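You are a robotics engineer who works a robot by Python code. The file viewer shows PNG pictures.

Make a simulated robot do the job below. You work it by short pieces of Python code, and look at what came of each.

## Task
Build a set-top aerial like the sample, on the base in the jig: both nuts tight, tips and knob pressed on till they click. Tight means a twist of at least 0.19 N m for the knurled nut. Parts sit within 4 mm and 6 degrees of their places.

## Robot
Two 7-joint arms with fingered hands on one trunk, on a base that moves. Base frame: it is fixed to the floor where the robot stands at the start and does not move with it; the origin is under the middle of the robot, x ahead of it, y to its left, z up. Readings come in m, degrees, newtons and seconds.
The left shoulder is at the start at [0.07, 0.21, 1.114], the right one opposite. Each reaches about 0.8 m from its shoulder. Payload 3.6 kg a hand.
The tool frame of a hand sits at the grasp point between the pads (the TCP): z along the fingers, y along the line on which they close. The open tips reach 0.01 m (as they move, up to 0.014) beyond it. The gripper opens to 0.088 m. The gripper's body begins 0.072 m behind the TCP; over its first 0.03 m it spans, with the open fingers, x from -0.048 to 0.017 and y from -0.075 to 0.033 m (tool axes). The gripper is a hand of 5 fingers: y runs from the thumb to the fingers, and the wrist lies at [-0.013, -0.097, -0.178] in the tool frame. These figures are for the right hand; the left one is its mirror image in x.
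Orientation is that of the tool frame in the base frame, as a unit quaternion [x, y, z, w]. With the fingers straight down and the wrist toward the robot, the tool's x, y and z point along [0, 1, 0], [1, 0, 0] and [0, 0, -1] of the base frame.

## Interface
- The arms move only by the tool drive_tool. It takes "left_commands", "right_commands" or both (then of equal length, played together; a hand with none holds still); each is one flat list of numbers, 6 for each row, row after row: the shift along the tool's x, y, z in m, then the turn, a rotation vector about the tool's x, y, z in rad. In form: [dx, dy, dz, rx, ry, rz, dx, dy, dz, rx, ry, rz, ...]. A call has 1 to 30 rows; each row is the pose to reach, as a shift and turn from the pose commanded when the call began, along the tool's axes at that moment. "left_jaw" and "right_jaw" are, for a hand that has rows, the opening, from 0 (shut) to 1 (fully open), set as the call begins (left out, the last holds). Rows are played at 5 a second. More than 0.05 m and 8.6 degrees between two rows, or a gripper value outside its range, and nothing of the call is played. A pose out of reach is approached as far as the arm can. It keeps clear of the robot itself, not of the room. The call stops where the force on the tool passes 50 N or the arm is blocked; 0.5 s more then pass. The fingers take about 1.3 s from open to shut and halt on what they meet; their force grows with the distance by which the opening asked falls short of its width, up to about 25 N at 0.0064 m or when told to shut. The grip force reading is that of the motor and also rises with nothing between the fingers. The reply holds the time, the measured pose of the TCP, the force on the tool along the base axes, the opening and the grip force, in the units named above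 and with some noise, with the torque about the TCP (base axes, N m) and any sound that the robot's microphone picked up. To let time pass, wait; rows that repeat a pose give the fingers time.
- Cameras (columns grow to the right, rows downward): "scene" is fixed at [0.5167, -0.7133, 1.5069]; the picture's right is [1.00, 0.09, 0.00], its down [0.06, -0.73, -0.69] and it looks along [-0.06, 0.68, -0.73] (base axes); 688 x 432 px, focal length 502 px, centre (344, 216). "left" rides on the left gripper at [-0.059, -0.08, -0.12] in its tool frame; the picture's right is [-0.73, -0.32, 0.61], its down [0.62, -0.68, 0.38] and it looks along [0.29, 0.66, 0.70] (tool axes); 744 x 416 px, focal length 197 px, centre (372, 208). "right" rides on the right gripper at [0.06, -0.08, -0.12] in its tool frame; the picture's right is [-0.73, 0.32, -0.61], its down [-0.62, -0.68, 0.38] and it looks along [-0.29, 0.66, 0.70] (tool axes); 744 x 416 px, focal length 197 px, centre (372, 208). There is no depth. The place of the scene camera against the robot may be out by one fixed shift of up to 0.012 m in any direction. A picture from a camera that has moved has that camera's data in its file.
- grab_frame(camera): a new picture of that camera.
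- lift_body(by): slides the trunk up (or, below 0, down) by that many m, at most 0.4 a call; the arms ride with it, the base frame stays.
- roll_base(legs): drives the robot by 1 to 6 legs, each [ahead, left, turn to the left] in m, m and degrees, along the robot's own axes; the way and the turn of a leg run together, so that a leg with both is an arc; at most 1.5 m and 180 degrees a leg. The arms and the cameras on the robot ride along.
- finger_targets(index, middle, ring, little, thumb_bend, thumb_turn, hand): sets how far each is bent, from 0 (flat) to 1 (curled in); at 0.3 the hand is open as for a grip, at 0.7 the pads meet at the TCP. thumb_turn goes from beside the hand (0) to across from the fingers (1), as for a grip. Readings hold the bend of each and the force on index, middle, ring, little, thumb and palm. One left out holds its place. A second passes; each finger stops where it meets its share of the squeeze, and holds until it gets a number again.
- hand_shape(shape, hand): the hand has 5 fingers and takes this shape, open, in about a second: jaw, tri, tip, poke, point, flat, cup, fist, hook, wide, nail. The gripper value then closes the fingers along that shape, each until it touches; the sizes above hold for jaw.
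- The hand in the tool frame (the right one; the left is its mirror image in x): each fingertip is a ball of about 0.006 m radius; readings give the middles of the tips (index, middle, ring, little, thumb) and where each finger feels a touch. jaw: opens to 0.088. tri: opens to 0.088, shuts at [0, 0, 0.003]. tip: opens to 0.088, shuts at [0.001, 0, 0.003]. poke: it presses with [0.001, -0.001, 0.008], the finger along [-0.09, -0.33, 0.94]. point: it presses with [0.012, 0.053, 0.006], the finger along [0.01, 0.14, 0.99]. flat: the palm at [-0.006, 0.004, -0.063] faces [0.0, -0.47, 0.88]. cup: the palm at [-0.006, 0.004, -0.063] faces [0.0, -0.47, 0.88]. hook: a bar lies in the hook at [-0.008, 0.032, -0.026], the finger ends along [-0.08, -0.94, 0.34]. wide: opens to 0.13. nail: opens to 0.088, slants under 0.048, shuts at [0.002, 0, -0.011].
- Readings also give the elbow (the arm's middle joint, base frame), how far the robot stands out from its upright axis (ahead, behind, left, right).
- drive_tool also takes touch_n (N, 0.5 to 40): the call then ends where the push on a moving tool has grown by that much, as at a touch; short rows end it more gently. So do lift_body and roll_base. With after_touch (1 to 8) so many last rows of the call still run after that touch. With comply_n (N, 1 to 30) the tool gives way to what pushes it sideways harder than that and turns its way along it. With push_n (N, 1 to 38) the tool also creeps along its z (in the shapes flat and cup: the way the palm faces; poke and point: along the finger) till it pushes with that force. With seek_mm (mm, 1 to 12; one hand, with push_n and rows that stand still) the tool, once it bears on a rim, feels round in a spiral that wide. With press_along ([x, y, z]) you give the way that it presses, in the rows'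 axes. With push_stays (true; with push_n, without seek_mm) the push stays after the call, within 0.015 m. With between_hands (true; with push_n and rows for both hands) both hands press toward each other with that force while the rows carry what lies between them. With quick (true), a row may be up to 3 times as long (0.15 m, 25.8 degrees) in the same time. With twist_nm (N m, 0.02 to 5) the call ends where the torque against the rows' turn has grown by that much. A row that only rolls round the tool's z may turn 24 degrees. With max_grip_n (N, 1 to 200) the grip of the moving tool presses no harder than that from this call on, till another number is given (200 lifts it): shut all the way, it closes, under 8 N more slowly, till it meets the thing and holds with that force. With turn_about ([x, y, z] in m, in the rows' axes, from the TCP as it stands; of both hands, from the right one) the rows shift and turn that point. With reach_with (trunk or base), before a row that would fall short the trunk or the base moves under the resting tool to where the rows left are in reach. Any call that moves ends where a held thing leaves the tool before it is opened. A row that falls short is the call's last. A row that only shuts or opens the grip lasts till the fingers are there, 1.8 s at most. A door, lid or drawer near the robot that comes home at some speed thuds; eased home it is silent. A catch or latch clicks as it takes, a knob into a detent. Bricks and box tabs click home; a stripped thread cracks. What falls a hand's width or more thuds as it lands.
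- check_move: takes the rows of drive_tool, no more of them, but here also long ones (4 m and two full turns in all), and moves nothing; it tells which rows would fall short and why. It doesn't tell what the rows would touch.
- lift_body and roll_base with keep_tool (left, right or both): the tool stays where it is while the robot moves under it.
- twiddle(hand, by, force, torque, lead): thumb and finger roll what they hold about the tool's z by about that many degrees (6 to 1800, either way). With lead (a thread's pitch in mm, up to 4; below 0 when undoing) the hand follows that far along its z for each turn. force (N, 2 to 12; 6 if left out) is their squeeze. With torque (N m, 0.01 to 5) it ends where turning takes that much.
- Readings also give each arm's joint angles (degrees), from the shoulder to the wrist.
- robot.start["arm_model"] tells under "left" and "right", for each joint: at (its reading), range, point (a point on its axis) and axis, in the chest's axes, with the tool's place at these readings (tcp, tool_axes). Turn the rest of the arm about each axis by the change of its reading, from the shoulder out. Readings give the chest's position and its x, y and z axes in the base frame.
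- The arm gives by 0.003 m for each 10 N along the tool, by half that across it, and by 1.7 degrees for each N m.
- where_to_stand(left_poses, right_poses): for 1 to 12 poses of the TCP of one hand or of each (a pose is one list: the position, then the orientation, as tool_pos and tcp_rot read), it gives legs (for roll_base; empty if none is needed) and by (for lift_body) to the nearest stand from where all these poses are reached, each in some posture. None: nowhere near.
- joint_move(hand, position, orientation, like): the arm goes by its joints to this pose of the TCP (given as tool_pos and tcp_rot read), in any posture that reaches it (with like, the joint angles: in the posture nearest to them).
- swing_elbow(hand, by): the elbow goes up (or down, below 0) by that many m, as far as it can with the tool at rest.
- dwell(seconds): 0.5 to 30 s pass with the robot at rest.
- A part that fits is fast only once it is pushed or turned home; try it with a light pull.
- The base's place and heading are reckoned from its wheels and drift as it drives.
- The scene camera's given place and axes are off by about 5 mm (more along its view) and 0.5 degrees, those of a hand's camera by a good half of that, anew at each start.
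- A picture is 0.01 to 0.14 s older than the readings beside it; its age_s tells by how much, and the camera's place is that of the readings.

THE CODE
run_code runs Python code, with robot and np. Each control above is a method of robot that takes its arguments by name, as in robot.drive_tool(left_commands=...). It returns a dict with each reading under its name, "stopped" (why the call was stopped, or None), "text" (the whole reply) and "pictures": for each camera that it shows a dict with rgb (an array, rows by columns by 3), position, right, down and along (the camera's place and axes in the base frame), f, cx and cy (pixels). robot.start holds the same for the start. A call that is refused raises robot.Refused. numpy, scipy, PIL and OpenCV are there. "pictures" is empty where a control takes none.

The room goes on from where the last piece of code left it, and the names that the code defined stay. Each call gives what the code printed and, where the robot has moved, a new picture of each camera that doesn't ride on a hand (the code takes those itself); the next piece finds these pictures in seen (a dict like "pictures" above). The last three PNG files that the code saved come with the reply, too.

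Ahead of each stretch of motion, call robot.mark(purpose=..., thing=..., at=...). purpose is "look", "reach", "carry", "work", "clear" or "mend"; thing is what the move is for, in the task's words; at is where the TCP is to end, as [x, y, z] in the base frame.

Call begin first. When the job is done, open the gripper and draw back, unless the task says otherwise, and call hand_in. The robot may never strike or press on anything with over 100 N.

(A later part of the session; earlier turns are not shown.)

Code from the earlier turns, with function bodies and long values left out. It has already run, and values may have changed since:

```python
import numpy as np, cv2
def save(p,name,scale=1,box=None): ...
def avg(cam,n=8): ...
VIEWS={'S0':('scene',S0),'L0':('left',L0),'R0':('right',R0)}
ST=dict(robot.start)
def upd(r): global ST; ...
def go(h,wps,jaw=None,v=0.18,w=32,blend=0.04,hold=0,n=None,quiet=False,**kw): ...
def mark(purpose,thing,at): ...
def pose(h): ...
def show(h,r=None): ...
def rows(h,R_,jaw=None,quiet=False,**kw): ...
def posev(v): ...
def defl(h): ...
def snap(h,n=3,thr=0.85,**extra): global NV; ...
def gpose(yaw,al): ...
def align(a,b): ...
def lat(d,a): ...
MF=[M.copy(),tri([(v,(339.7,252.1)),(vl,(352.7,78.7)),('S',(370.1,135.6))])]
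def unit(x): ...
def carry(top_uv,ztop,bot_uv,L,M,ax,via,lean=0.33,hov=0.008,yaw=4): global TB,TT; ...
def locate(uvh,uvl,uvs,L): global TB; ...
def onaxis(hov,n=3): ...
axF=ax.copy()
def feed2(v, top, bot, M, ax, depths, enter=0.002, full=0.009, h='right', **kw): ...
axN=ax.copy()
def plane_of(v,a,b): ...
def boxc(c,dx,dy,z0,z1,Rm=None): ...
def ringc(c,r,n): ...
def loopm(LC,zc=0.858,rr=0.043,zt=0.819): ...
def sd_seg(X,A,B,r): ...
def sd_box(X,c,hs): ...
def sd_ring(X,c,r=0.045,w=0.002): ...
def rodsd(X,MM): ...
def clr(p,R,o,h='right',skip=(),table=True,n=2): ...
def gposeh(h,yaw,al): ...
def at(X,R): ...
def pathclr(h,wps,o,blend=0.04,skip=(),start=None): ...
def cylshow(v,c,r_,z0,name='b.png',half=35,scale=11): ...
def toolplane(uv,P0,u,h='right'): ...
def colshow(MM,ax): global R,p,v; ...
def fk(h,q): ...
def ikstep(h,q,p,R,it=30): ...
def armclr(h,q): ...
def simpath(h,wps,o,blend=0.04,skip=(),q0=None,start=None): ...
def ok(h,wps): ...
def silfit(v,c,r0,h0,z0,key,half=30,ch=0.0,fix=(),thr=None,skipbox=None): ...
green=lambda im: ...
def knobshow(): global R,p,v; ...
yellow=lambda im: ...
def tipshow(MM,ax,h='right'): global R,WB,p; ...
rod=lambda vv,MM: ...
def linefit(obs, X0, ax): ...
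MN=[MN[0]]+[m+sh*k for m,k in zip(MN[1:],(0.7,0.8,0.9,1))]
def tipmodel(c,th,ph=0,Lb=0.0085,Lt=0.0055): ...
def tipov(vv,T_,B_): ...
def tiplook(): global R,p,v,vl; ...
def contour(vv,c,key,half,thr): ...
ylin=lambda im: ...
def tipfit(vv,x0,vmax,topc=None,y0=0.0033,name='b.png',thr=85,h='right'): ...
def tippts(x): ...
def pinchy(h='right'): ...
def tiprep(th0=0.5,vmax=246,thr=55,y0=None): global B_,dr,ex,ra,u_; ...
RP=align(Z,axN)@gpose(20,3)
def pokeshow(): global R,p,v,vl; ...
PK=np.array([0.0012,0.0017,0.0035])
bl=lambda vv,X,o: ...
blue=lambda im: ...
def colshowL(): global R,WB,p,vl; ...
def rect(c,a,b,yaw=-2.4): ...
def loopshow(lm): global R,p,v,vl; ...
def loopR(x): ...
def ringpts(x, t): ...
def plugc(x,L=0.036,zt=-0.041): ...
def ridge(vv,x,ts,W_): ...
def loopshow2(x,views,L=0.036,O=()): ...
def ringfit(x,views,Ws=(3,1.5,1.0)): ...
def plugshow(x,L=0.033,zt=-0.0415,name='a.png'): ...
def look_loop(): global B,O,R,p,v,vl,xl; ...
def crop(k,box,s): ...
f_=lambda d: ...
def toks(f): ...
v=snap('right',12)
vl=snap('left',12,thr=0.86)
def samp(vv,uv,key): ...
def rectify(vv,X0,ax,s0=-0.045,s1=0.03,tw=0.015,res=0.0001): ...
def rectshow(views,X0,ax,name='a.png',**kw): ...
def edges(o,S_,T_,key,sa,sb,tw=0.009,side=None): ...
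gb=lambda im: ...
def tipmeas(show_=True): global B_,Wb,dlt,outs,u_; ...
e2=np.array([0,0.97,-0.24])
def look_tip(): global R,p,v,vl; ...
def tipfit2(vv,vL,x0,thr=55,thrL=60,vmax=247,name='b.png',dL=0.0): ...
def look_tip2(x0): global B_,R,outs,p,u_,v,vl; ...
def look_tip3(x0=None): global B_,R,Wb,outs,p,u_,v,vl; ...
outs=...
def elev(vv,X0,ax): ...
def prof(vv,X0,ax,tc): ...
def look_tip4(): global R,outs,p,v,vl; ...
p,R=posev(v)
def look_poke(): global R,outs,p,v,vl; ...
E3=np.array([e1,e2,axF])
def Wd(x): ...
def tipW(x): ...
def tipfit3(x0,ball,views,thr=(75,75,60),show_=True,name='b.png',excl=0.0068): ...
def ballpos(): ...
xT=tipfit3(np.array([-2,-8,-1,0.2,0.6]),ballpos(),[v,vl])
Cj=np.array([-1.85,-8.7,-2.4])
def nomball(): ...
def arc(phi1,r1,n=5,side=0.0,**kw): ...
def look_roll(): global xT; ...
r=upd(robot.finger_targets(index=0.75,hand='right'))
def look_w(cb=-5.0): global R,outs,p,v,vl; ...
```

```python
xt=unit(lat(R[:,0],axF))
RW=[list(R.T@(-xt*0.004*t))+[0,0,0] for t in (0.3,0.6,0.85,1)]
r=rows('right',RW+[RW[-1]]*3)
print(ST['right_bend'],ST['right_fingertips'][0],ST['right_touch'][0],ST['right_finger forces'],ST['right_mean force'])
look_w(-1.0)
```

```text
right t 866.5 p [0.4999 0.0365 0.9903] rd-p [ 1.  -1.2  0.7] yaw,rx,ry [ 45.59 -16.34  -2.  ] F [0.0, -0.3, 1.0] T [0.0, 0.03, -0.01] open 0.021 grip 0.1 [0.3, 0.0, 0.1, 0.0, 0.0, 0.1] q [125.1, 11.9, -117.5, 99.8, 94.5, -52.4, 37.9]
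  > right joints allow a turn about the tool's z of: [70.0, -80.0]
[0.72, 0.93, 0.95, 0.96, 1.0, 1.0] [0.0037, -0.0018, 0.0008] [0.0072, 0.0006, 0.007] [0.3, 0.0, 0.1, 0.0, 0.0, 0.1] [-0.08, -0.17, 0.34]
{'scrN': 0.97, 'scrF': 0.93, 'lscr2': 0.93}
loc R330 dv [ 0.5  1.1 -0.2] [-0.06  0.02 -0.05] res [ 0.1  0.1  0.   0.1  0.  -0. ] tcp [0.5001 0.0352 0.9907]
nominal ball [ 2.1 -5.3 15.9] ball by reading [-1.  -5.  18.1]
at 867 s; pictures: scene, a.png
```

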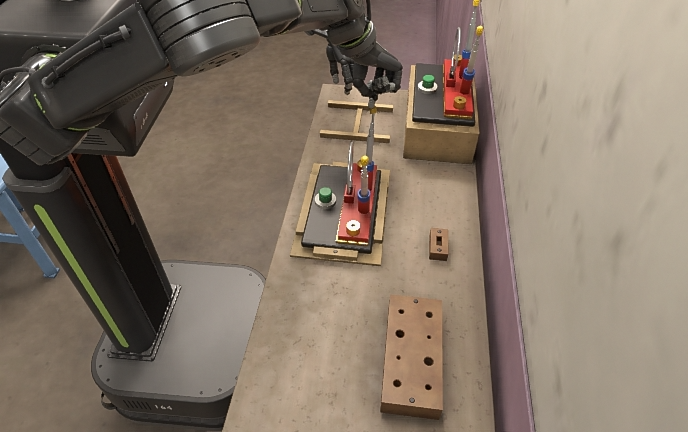

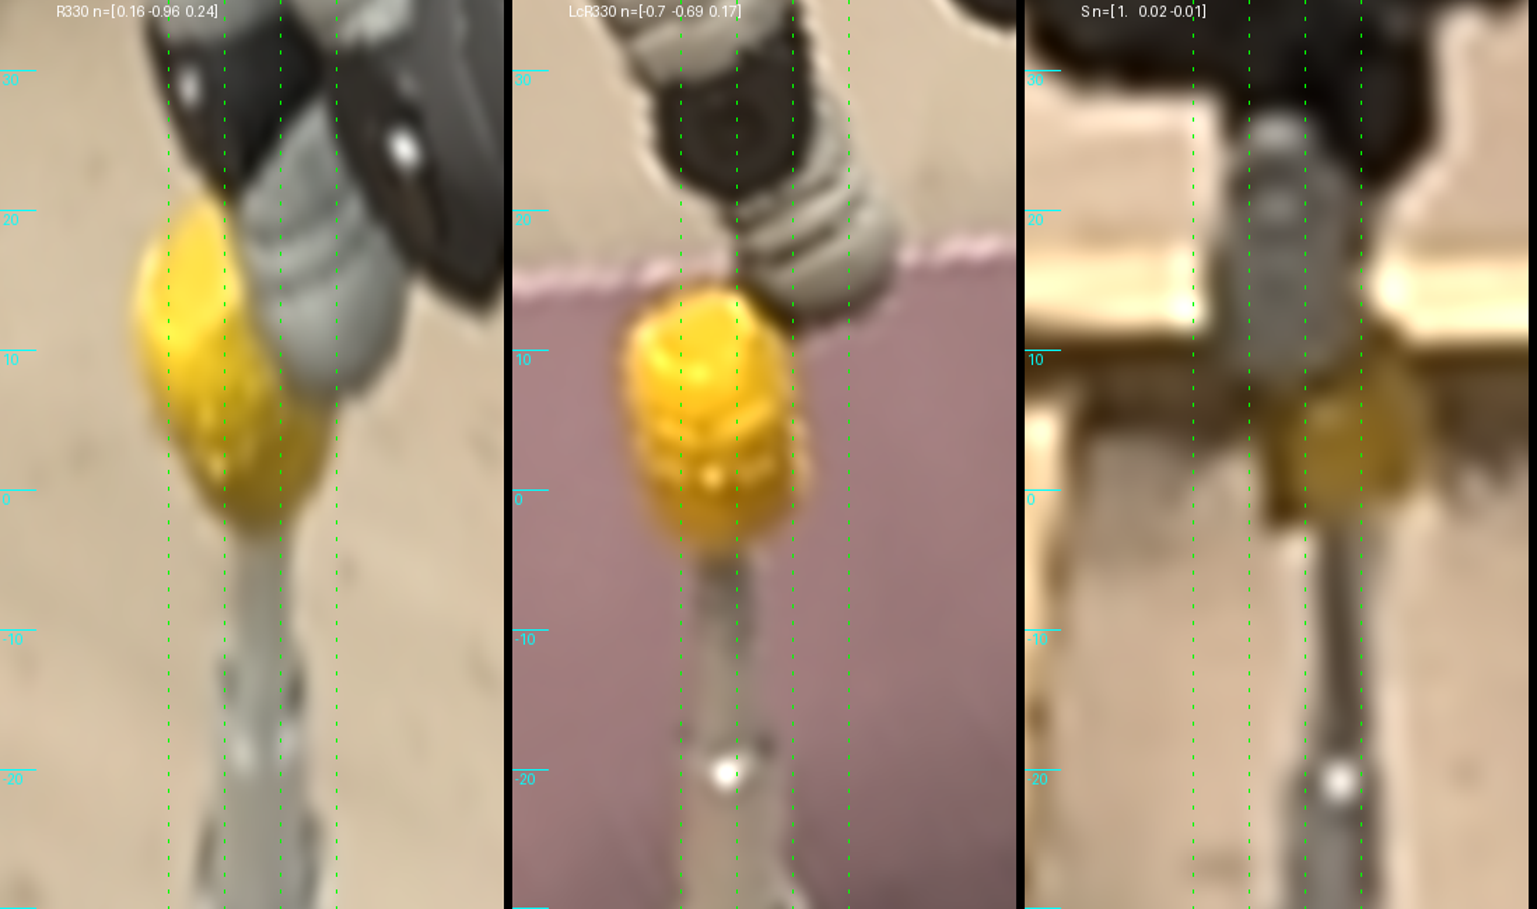

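```python
pts=[(0.0008,-0.0004),(0.002,-0.001),(0.005,-0.0015),(0.010,-0.0015),(0.016,-0.001),(0.02,0)]
RW=[list(R.T@(axF*a+e2*b))+[0,0,0] for a,b in pts]
r=rows('right',RW+[RW[-1]]*2)
print(ST['right_bend'],ST['right_fingertips'][0],ST['right_finger forces'])
look_w(0.0)
```

```text
right t 868.7 p [0.5007 0.0388 1.0104] rd-p [0.1 0.5 0.5] yaw,rx,ry [ 45.56 -16.32  -2.03] F [-0.4, -0.1, 0.4] T [0.0, 0.01, 0.05] open 0.0209 grip 0.1 [0.0, 0.0, 0.0, 0.1, 0.1, 0.0] q [126.1, 11.9, -115.4, 98.2, 96.9, -54.7, 35.7]
  > right joints allow a turn about the tool's z of: [70.0, -70.0]
[0.72, 0.93, 0.95, 0.96, 1.0, 1.0] [0.0035, 0.0005, 0.0008] [0.0, 0.0, 0.0, 0.1, 0.1, 0.0]
{'scrN': 0.99, 'scrF': 0.93, 'lscr': 0.92, 'lscr2': 0.91}
loc R331 dv [-0.1  0.4 -0.2] [ 0.   -0.03 -0.05] res [-0.1  0.2 -0.   0.2 -0.  -0.5  0.1 -0.1] tcp [0.5005 0.0384 1.0105]
nominal ball [ 2.6 -6.8 35.8] ball by reading [ 1.1 -5.1 38.1]
at 869 s; pictures: scene, a.png
```

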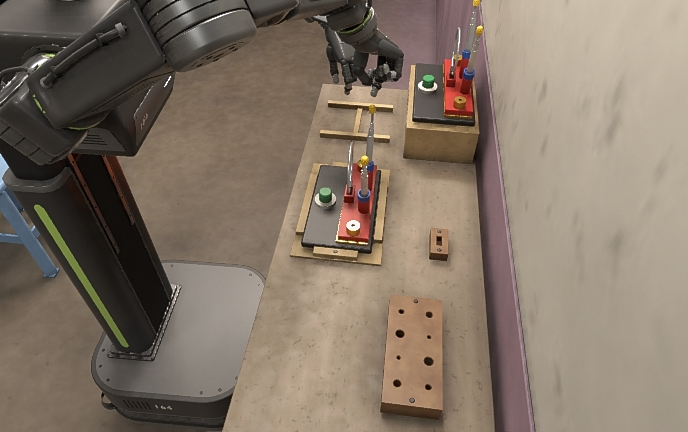

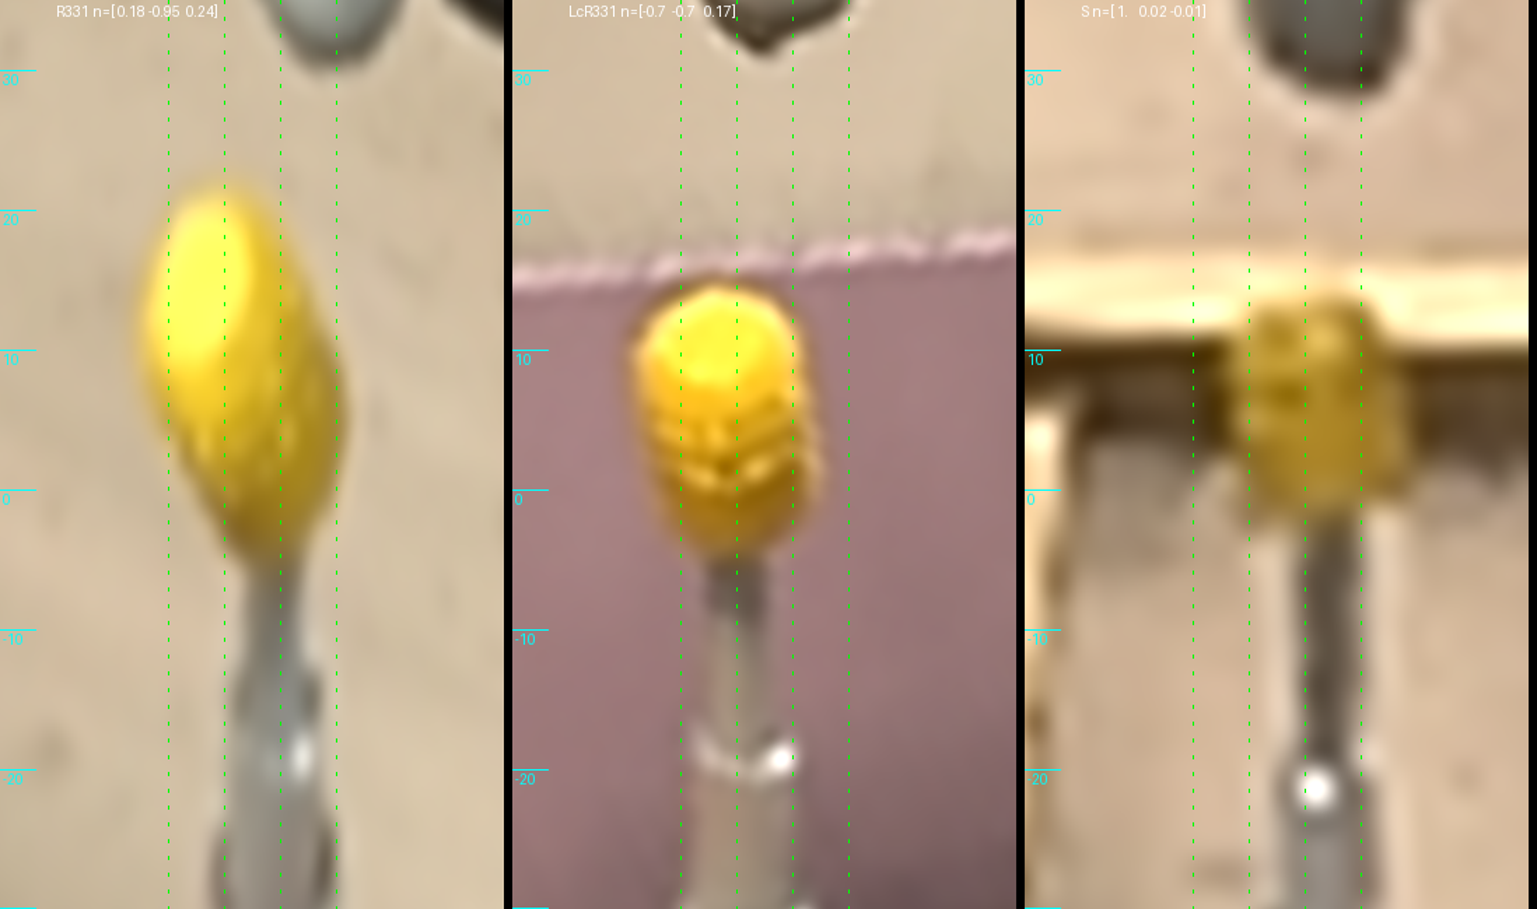

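```python
print(np.round(RP,2))
for k in ['R261','R262','R264','R266','R268','R270']:
    if k in VIEWS:
        pp_,RR_=posev(k); d=pp_+RR_@PK-MN[4]; print(k,np.round(lat(d,axN)*1000,1),round(d@axN*1000,1))
outs=rectshow(['R262','R264','R266','R268'],MN[4],axN,name='a.png',s0=-0.03,s1=0.04,tw=0.015)
outs=rectshow(['L263','L265','L267','L269'],MN[4],axN,name='b.png',s0=-0.03,s1=0.01,tw=0.015)
xT=tipfit3(np.array([2.5,-1,-2,-0.2,0.33]),ballpos(),[v,vl],thr=(70,70),name='c.png')
```

```text
[[-0.34  0.94  0.03]
 [ 0.93  0.33  0.17]
 [ 0.15  0.08 -0.99]]
R261 [-1.1  3.5  0.8] 26.4
R262 [-5.1  4.   0.8] 19.2
R264 [-2.5  4.5  1. ] 17.9
R266 [-2.8  4.3  0.9] 12.5
R268 [-2.9  3.8  0.8] 10.6
R270 [  86.3 -204.2  -44.6] -2.0
B [ 3.1 -0.7  0.1] tilt e1,e2 [-15.   22.2] bias [-0.02 -0.05] | ball [ 1.1 -5.1 38.1] along 32.9 off [  5.9 -16.5   8.3]
at 869 s; pictures: a.png, b.png, c.png
```

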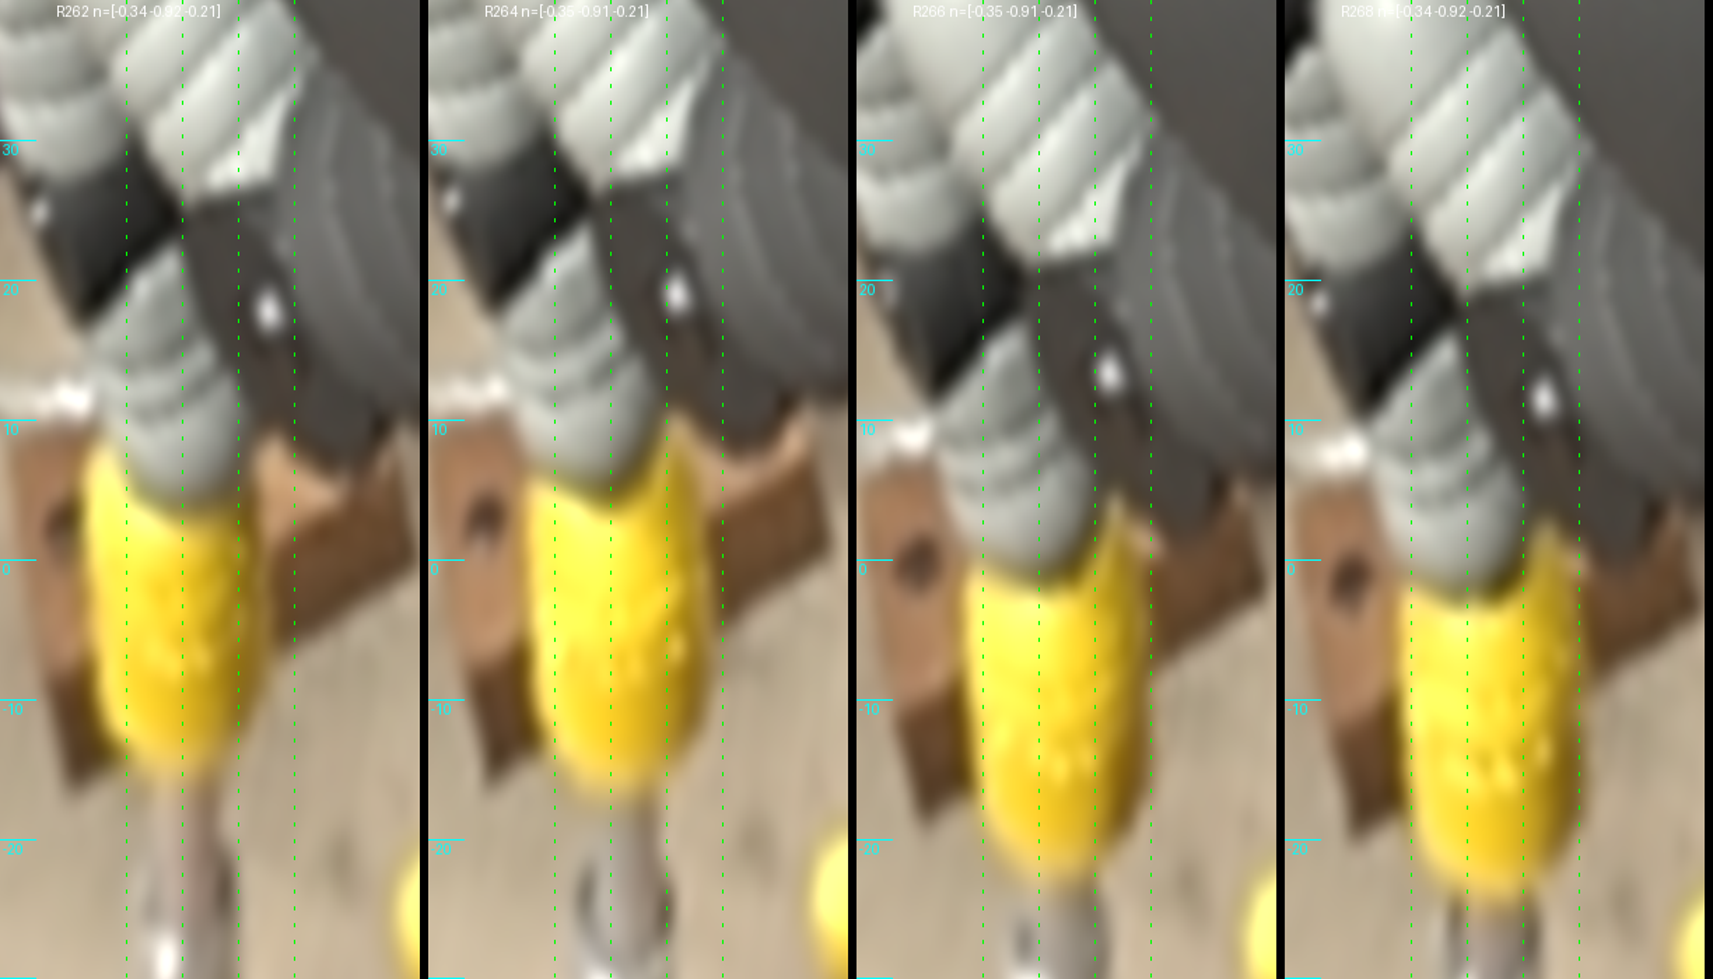

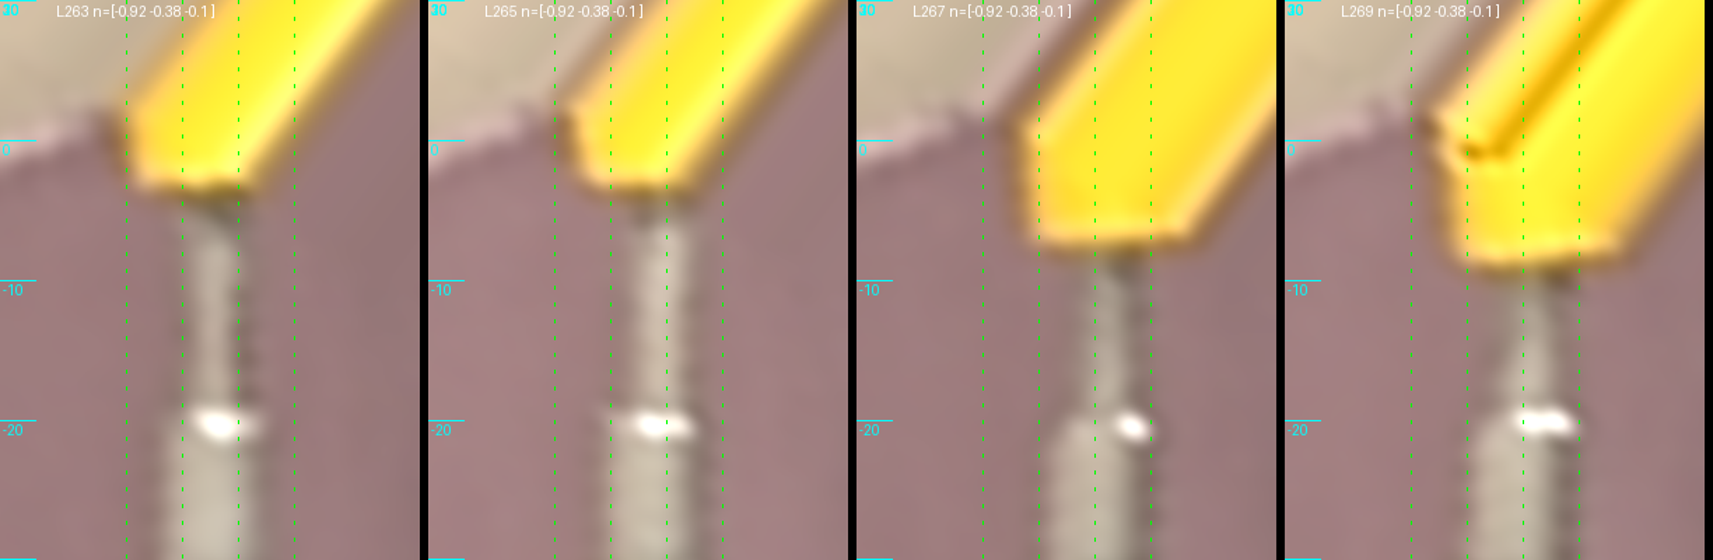

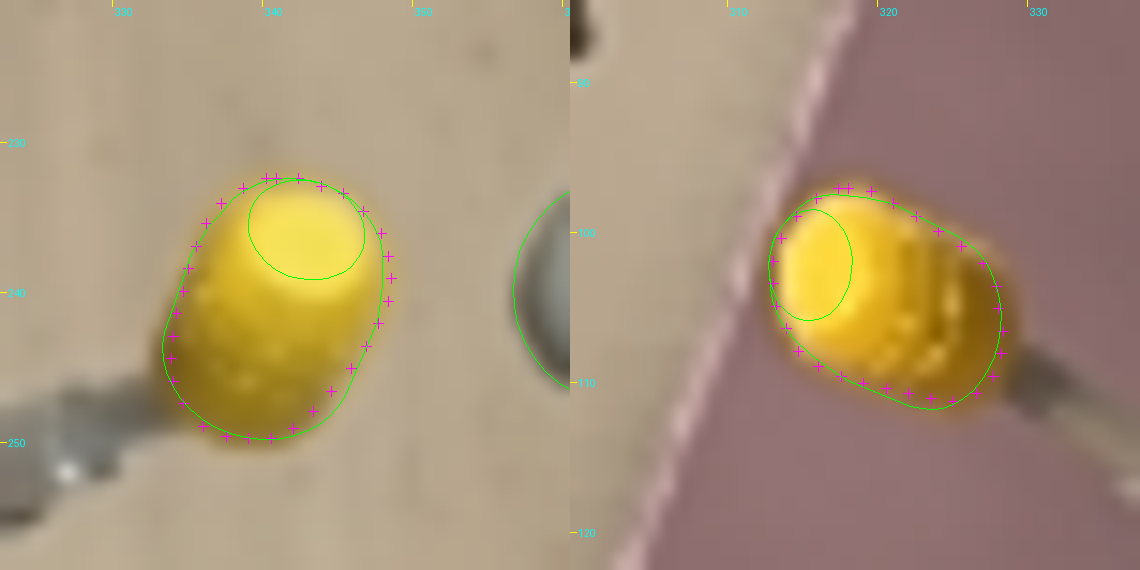

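```python
r=upd(robot.hand_shape(shape='poke',hand='right'))
p,R=posev(v)
b0=nomball()
def goball(pts,jaw=None,hold=1,**kw):
    b0=nomball()
    RW=[list(R.T@((np.array(b)-b0)@E3/1000))+[0,0,0] for b in pts]
    return rows('right',RW+[RW[-1]]*hold,jaw=jaw,**kw)
mark('mend','second tip',Wd([-6.5,15.5,11.5])-R@PK)
r=goball([(1,-3,35.5),(-2.5,6,34),(-6,14,29),(-7,16.2,22),(-6.8,15.8,15),(-6.5,15.5,11.5)],max_grip_n=200,touch_n=3)
print(ST['right_bend'],ST['right_fingertips'][0],ST['right_finger forces'])
look_w(6.0)
```

```text
right t 871.8 p [0.4906 0.0573 0.9811] rd-p [1.2 0.1 1.5] yaw,rx,ry [ 45.68 -16.29  -2.12] F [0.8, 0.0, 0.4] T [0.0, -0.01, -0.03] open 0.0001 grip 0.0 [0.0, 0.0, 0.0, 0.0, 0.0, 0.0] q [124.8, 8.2, -117.5, 99.3, 93.6, -51.9, 41.5]
  > right joints allow a turn about the tool's z of: [70.0, -80.0]
[0.71, 0.93, 0.95, 0.96, 1.0, 1.0] [0.0023, -0.0016, 0.0023] [0.0, 0.0, 0.0, 0.0, 0.0, 0.0]
{'scrF': 0.93, 'lscr': 0.9, 'lscr2': 0.9}
loc R332 dv [ 0.5  1.2 -0. ] [-0.05  0.04 -0.05] res [-0.   0.2 -0.1 -0.2  0.3  0.2] tcp [0.491  0.0559 0.9814]
nominal ball [-6.9 17.1 11.8] ball by reading [-8.9 16.4 12.7]
at 872 s; pictures: scene, a.png
```

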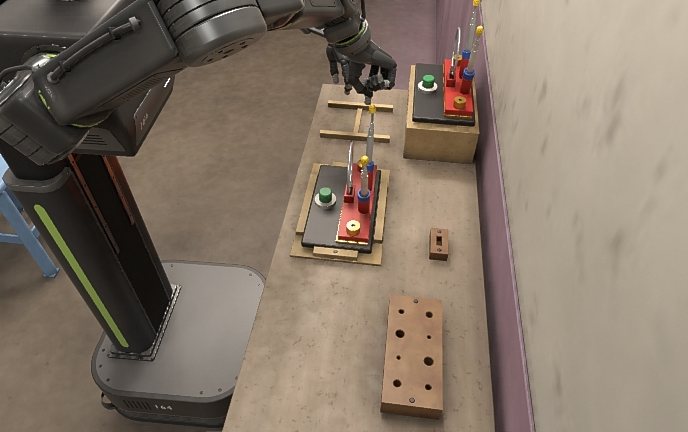

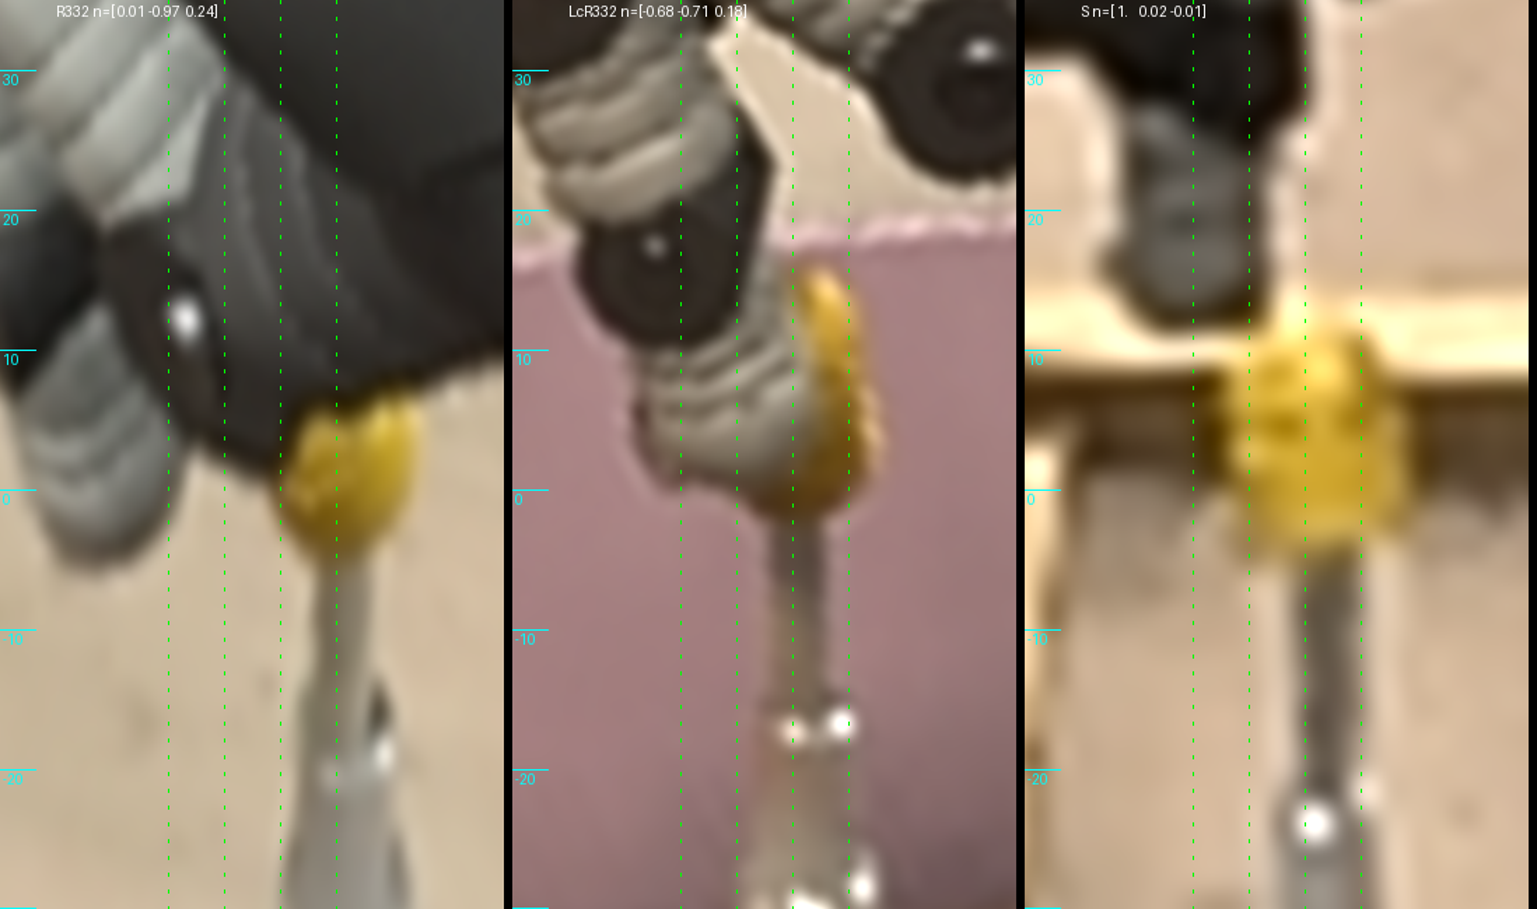

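```python
r=goball([(-4.8,15.2,11.3),(-3.4,13.3,11),(-2.5,11.6,10.8),(-1.6,10.0,10.8),(-0.8,8.5,10.8)],touch_n=2.5)
print(ST['right_bend'],ST['right_fingertips'][0],ST['right_finger forces'])
look_w(0.0)
```

```text
right t 873.2 p [0.4982 0.0487 0.9821] rd-p [0.8 0.9 1.4] yaw,rx,ry [ 45.71 -16.23  -2.08] F [-0.1, 0.6, -0.3] T [0.08, -0.01, 0.04] open 0.0001 grip 0.2 [0.3, 0.1, 0.1, 0.0, 0.0, 0.0] q [124.4, 9.5, -117.7, 98.9, 93.7, -51.8, 39.8]
  > right joints allow a turn about the tool's z of: [70.0, -80.0]
[0.71, 0.93, 0.95, 0.96, 1.0, 1.0] [0.0023, -0.0016, 0.0023] [0.3, 0.1, 0.1, 0.0, 0.0, 0.0]
{'scrF': 0.93, 'lscr': 0.91, 'lscr2': 0.93}
loc R333 dv [-0.3  1.1 -0. ] [-0.03 -0.02 -0.03] res [-0.1  0.2 -0.  -0.3  0.   0.2] tcp [0.4979 0.0476 0.9818]
nominal ball [-0.1  9.  10.2] ball by reading [-2.1  8.3 11. ]
at 873 s; pictures: scene, a.png
```

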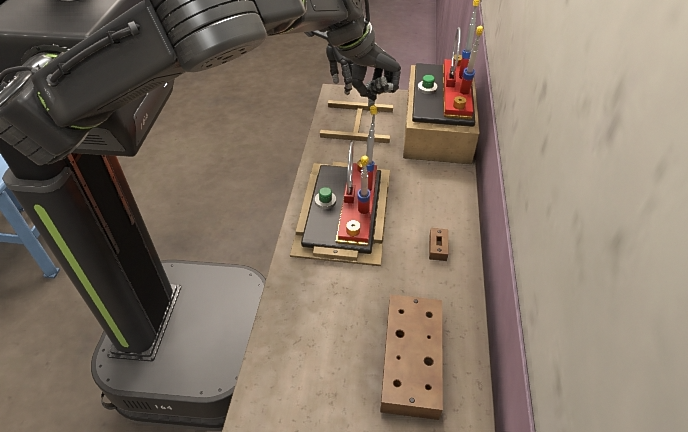

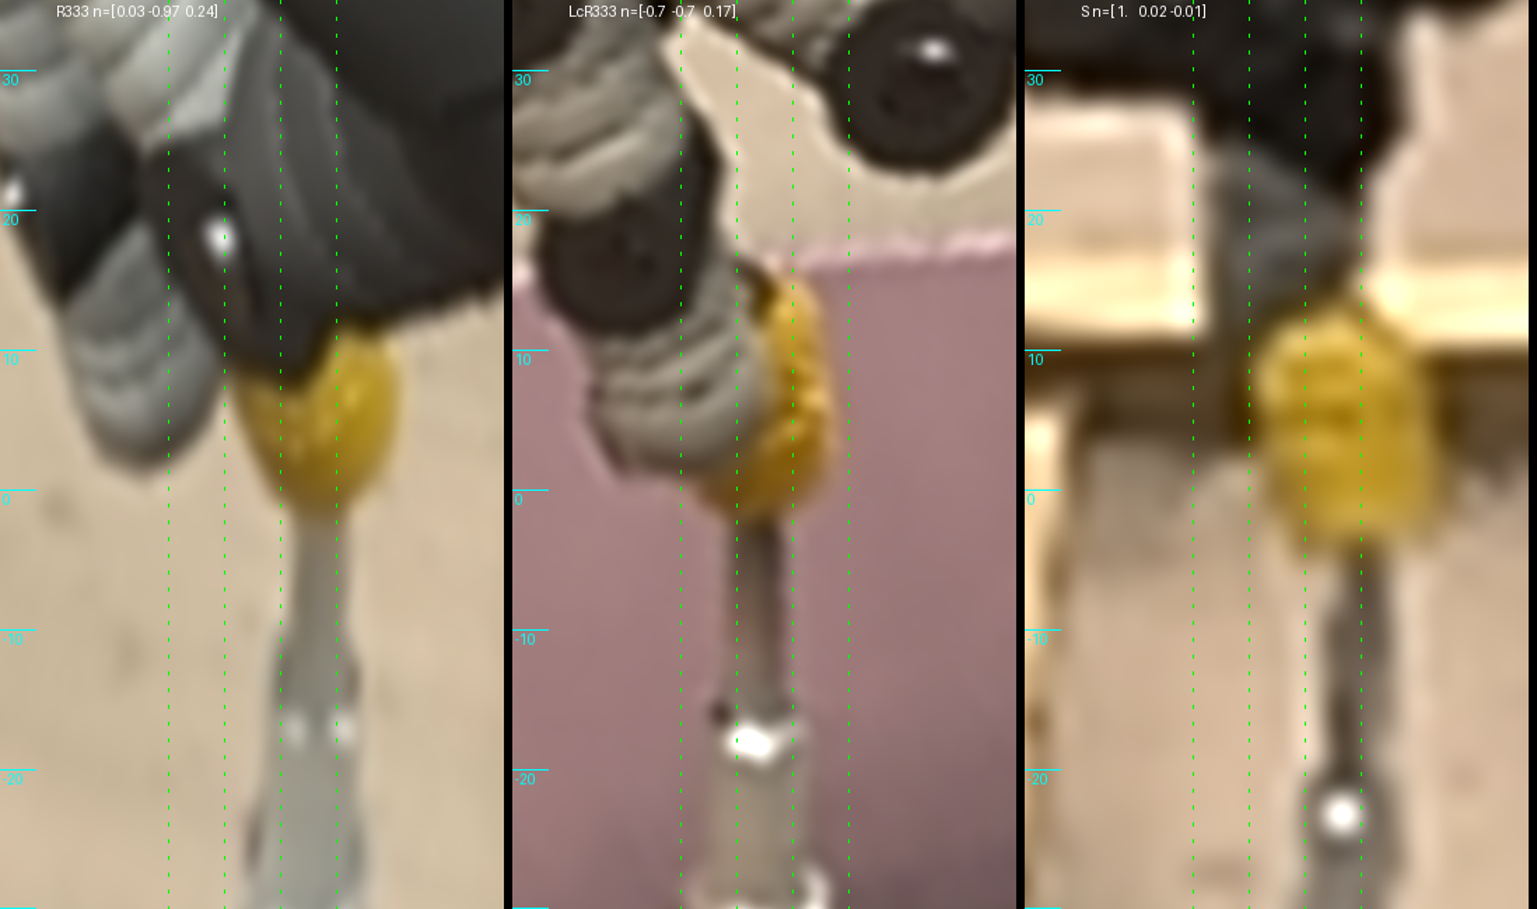

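```python
b0=nomball()
r=goball([b0+np.array(d) for d in [(-0.5,-1.5,0),(-1.0,-3.0,0),(-1.1,-4.5,0),(-0.8,-5.9,0),(-0.3,-7.1,0)]],touch_n=2.5)
print(ST['right_bend'],ST['right_fingertips'][0],ST['right_finger forces'],ST['right_touch'][0])
look_w(-5.0)
```

```text
right t 874.8 p [0.4954 0.0405 0.9838] rd-p [ 2.5 -0.3  0.2] yaw,rx,ry [ 45.63 -16.29  -1.95] F [-0.3, 0.2, -0.1] T [-0.01, 0.0, -0.01] open 0.0001 grip 0.1 [0.2, 0.1, 0.0, 0.1, 0.0, 0.0] q [124.0, 11.3, -116.9, 100.1, 92.8, -52.8, 39.7]
  > right joints allow a turn about the tool's z of: [70.0, -80.0]
[0.71, 0.93, 0.95, 0.96, 1.0, 1.0] [0.0016, 0.0007, 0.0017] [0.2, 0.1, 0.0, 0.1, 0.0, 0.0] [0.0072, 0.0006, 0.007]
{'scrN': 0.96, 'scrF': 0.93, 'lscr': 0.92, 'lscr2': 0.91}
loc R334 dv [1.3 0.2 0.7] [ 0.01  0.07 -0.03] res [ 0.   0.1  0.2  0.1 -0.  -0.4  0.   0.2] tcp [0.497  0.0402 0.9843]
nominal ball [-1.   1.1 10.8] ball by reading [-0.9  1.6 12.3]
at 875 s; pictures: scene, a.png
```

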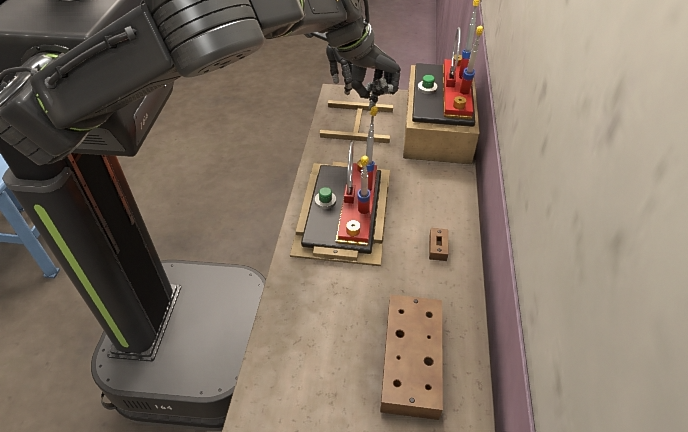

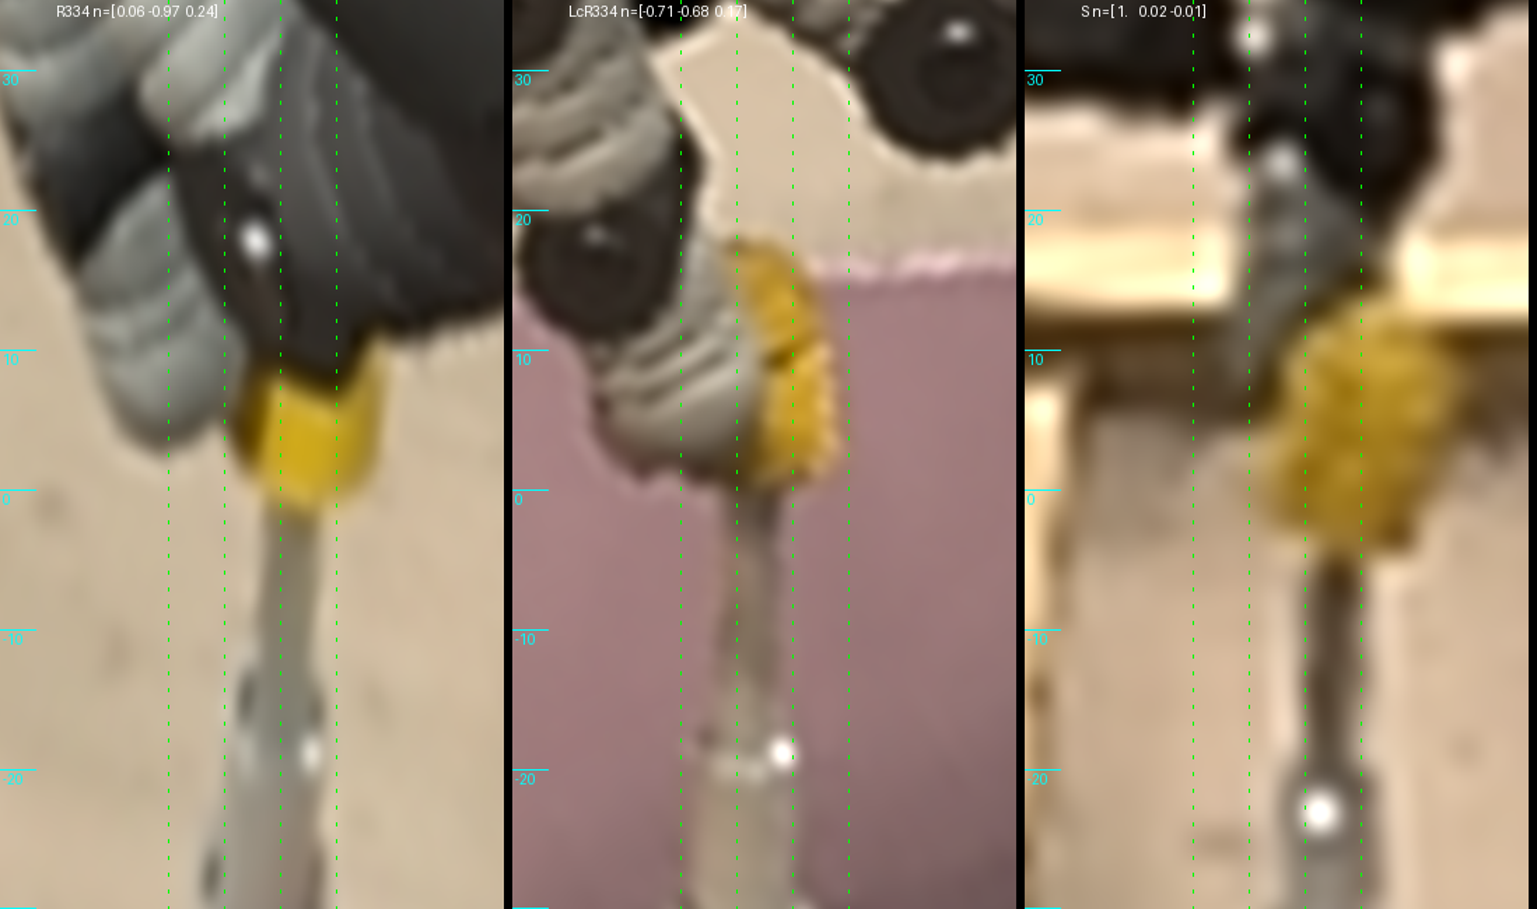

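```python
b0=nomball()
r=goball([b0+np.array(d) for d in [(-0.6,1.2,0),(-1.2,2.8,0),(-1.8,4.6,0),(-2.4,6.5,0),(-2.9,8.4,0.2),(-3.2,10.3,0.8),(-3.3,11.8,3),(-2.8,11,9),(-1,7,15),(1,2,16.5)]],touch_n=2.5)
print(ST['right_bend'],ST['right_fingertips'][0],ST['right_finger forces'],ST['right_touch'][0])
look_w(0.0)
xT=tipfit3(np.array([1.5,0,-1,0,0]),ballpos(),[v,vl],thr=(70,70),name='c.png')
```

```text
right t 877.4 p [0.4988 0.0468 0.9984] rd-p [-1.3  0.3  1.9] yaw,rx,ry [ 45.59 -16.34  -2.02] F [0.5, 0.2, -0.4] T [0.01, 0.05, 0.02] open 0.0001 grip 0.0 [0.0, 0.0, 0.1, 0.1, 0.1, 0.0] q [124.3, 10.9, -114.9, 98.3, 94.7, -54.8, 37.8]
  > right joints allow a turn about the tool's z of: [70.0, -70.0]
[0.71, 0.93, 0.95, 0.96, 1.0, 1.0] [0.0023, 0.0009, 0.0036] [0.0, 0.0, 0.1, 0.1, 0.1, 0.0] [0.0072, 0.0006, 0.007]
{'scrN': 0.98, 'scrF': 0.94, 'lscr': 0.93, 'lscr2': 0.92}
loc R335 dv [ 0.1  0.3 -0.7] [-0.02 -0.02 -0.03] res [-0.2  0.3  0.1  0.1 -0.1 -0.5  0.3 -0.1] tcp [0.4984 0.0464 0.9989]
nominal ball [ 0.4  3.7 26.4] ball by reading [ 0.2  4.7 26. ]
B [ 1.8 -2.3 -0.8] tilt e1,e2 [10.6 -8.2] bias [-0.25 -0.04] | ball [ 0.2  4.7 26. ] along 24.8 off [-6.1 10.5  2.7]
at 877 s; pictures: scene, a.png, c.png
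```

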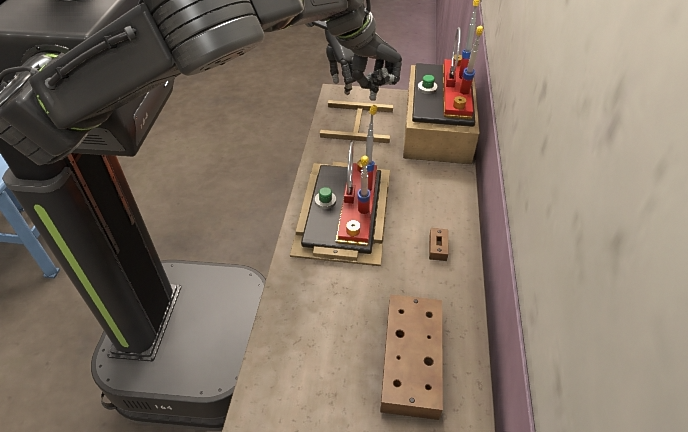

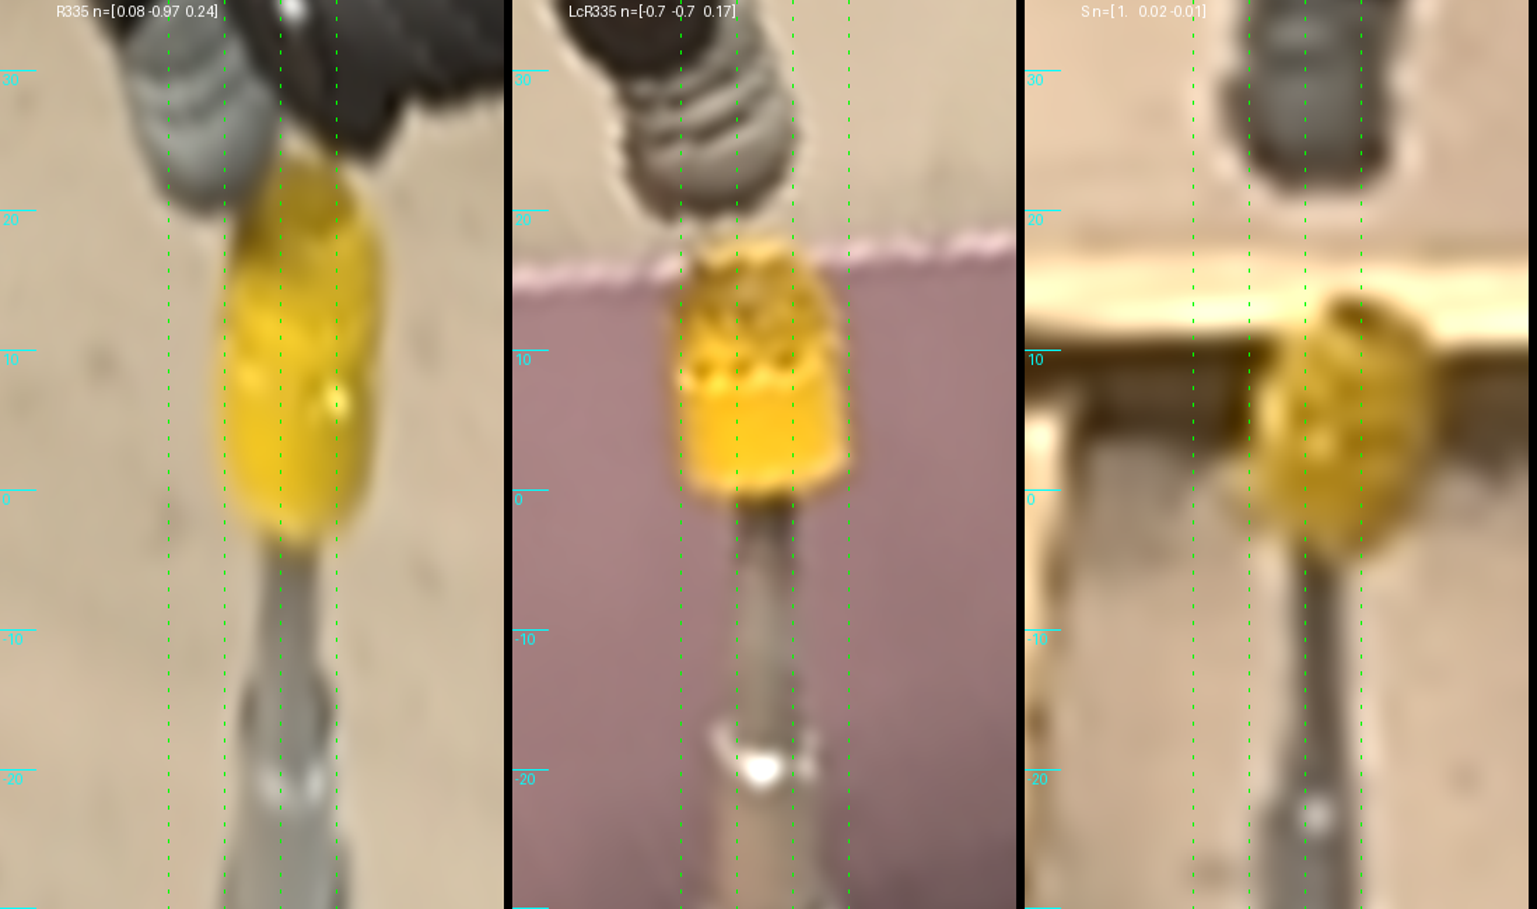

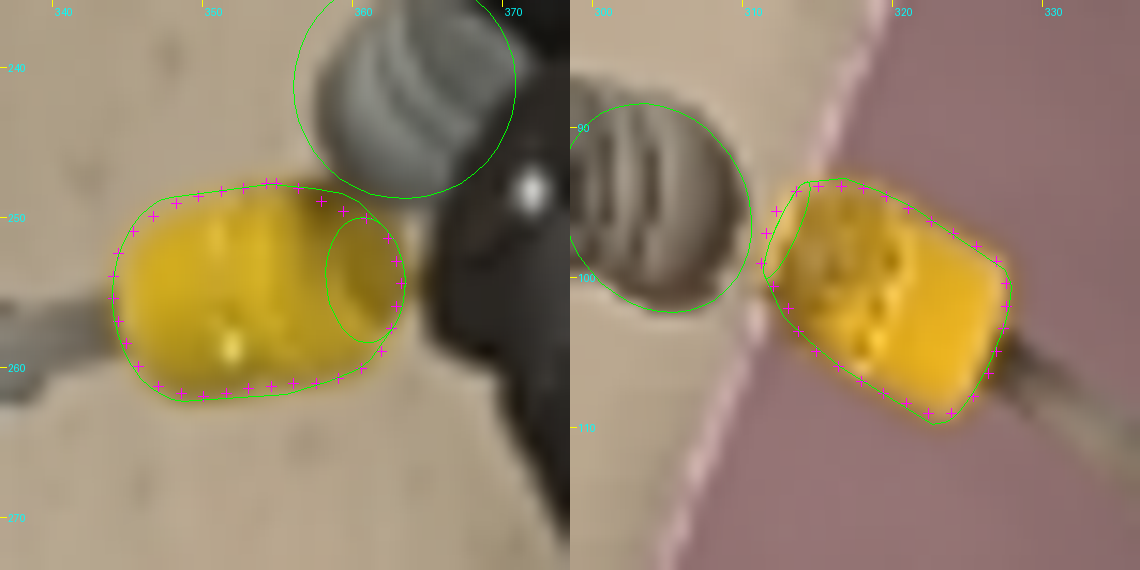

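```python
B3,w3,_=tipW(xT)
G3=B3+0.005*w3
PT3=np.array([-0.0025,0.0022,0.003])
R0=gpose(45,0); R3g=align(R0[:,2],-w3)@R0
p3=G3-R3g@PT3
pc,Rc=pose('right')
wps=[(p3+0.032*w3,R3g)]
simpath('right',wps+[(p3,R3g)],0.03,blend=0.005,skip=('rodF',))
mark('reach','second tip',p3)
r=go('right',wps,v=0.06,w=25)
r=upd(robot.hand_shape(shape='tri',hand='right')); show('right',r)
print(ST['right_fingertips'],ST['right_bend'])
r=go('right',[(p3+0.024*w3,R3g)],jaw=0.33,n=5)
print(ST['right_fingertips'],ST['right_bend'])
look_w(-2.0)
save(VIEWS[v][1],'b.png',2)
```

```text
[(45.0, 'ring', 'th', 400), (100.0, 'rodN', 'th', 400), (100.0, 'tipN', 'th', 400), (112, 'rodF', 'w2', 400), (117, 'rodF', 'wrist', 400), (126, 'tipN', 'w2', 400)]
q [ 116.   19. -112.   95.  104.  -52.   29.] elbow [ 0.346 -0.28   1.23 ]
right t 879.0 p [0.5041 0.0399 1.0112] rd-p [ 0.5  0.1 -0.4] yaw,rx,ry [44.8  -5.57 10.11] F [0.1, -0.7, 1.3] T [0.01, 0.02, -0.01] open 0.0001 grip 0.1 [0.0, 0.0, 0.0, 0.1, 0.1, 0.1] q [117.5, 18.1, -108.5, 92.2, 107.3, -55.6, 26.8]
  > right joints allow a turn about the tool's z of: [80.0, -60.0]
right t 879.9 p [0.5039 0.0398 1.011 ] rd-p [ 0.6  0.1 -0.5] yaw,rx,ry [44.82 -5.57 10.12] F [-0.1, -0.3, 0.6] T [0.0, 0.0, 0.01] open 0.0804 grip 0.0 [0.0, 0.0, 0.0, 0.1, 0.0, 0.0] q [117.5, 18.1, -108.5, 92.3, 107.3, -55.5, 26.8]
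[[0.0056, 0.0447, 0.0033], [-0.0067, 0.0462, 0.0035], [-0.0212, -0.0065, -0.0472], [-0.0307, -0.0068, -0.0521], [-0.0004, -0.0479, 0.0023]] [0.34, 0.33, 0.95, 0.96, 0.35, 0.98]
right t 881.6 p [0.5035 0.0368 1.0013] rd-p [1.4 1.  0.1] yaw,rx,ry [44.24 -5.69 10.62] F [0.4, -0.2, 0.0] T [-0.01, -0.02, 0.08] open 0.0255 grip 0.1 [0.0, 0.0, 0.1, 0.1, 0.0, 0.0] q [117.6, 17.9, -110.4, 92.7, 107.6, -54.0, 27.3]
  > right joints allow a turn about the tool's z of: [80.0, -60.0]
[[0.0071, 0.016, 0.002], [-0.008, 0.0176, 0.0024], [-0.0205, -0.0053, -0.0475], [-0.0299, -0.007, -0.0535], [0.0015, -0.0129, 0.0004]] [0.62, 0.61, 0.96, 0.97, 0.6, 1.0]
{'scrF': 0.94, 'lscr': 0.91, 'lscr2': 0.95}
loc R336 dv [ 0.1 -0.1 -0. ] [ 0.02  0.   -0.03] res [-0.1  0.1  0.  -0.4  0.1  0.2] tcp [0.5036 0.0368 1.0014]
nominal ball [ 4.9 -5.6 27. ] ball by reading [12.   9.5 29. ]
at 882 s; pictures: scene, a.png, b.png
```

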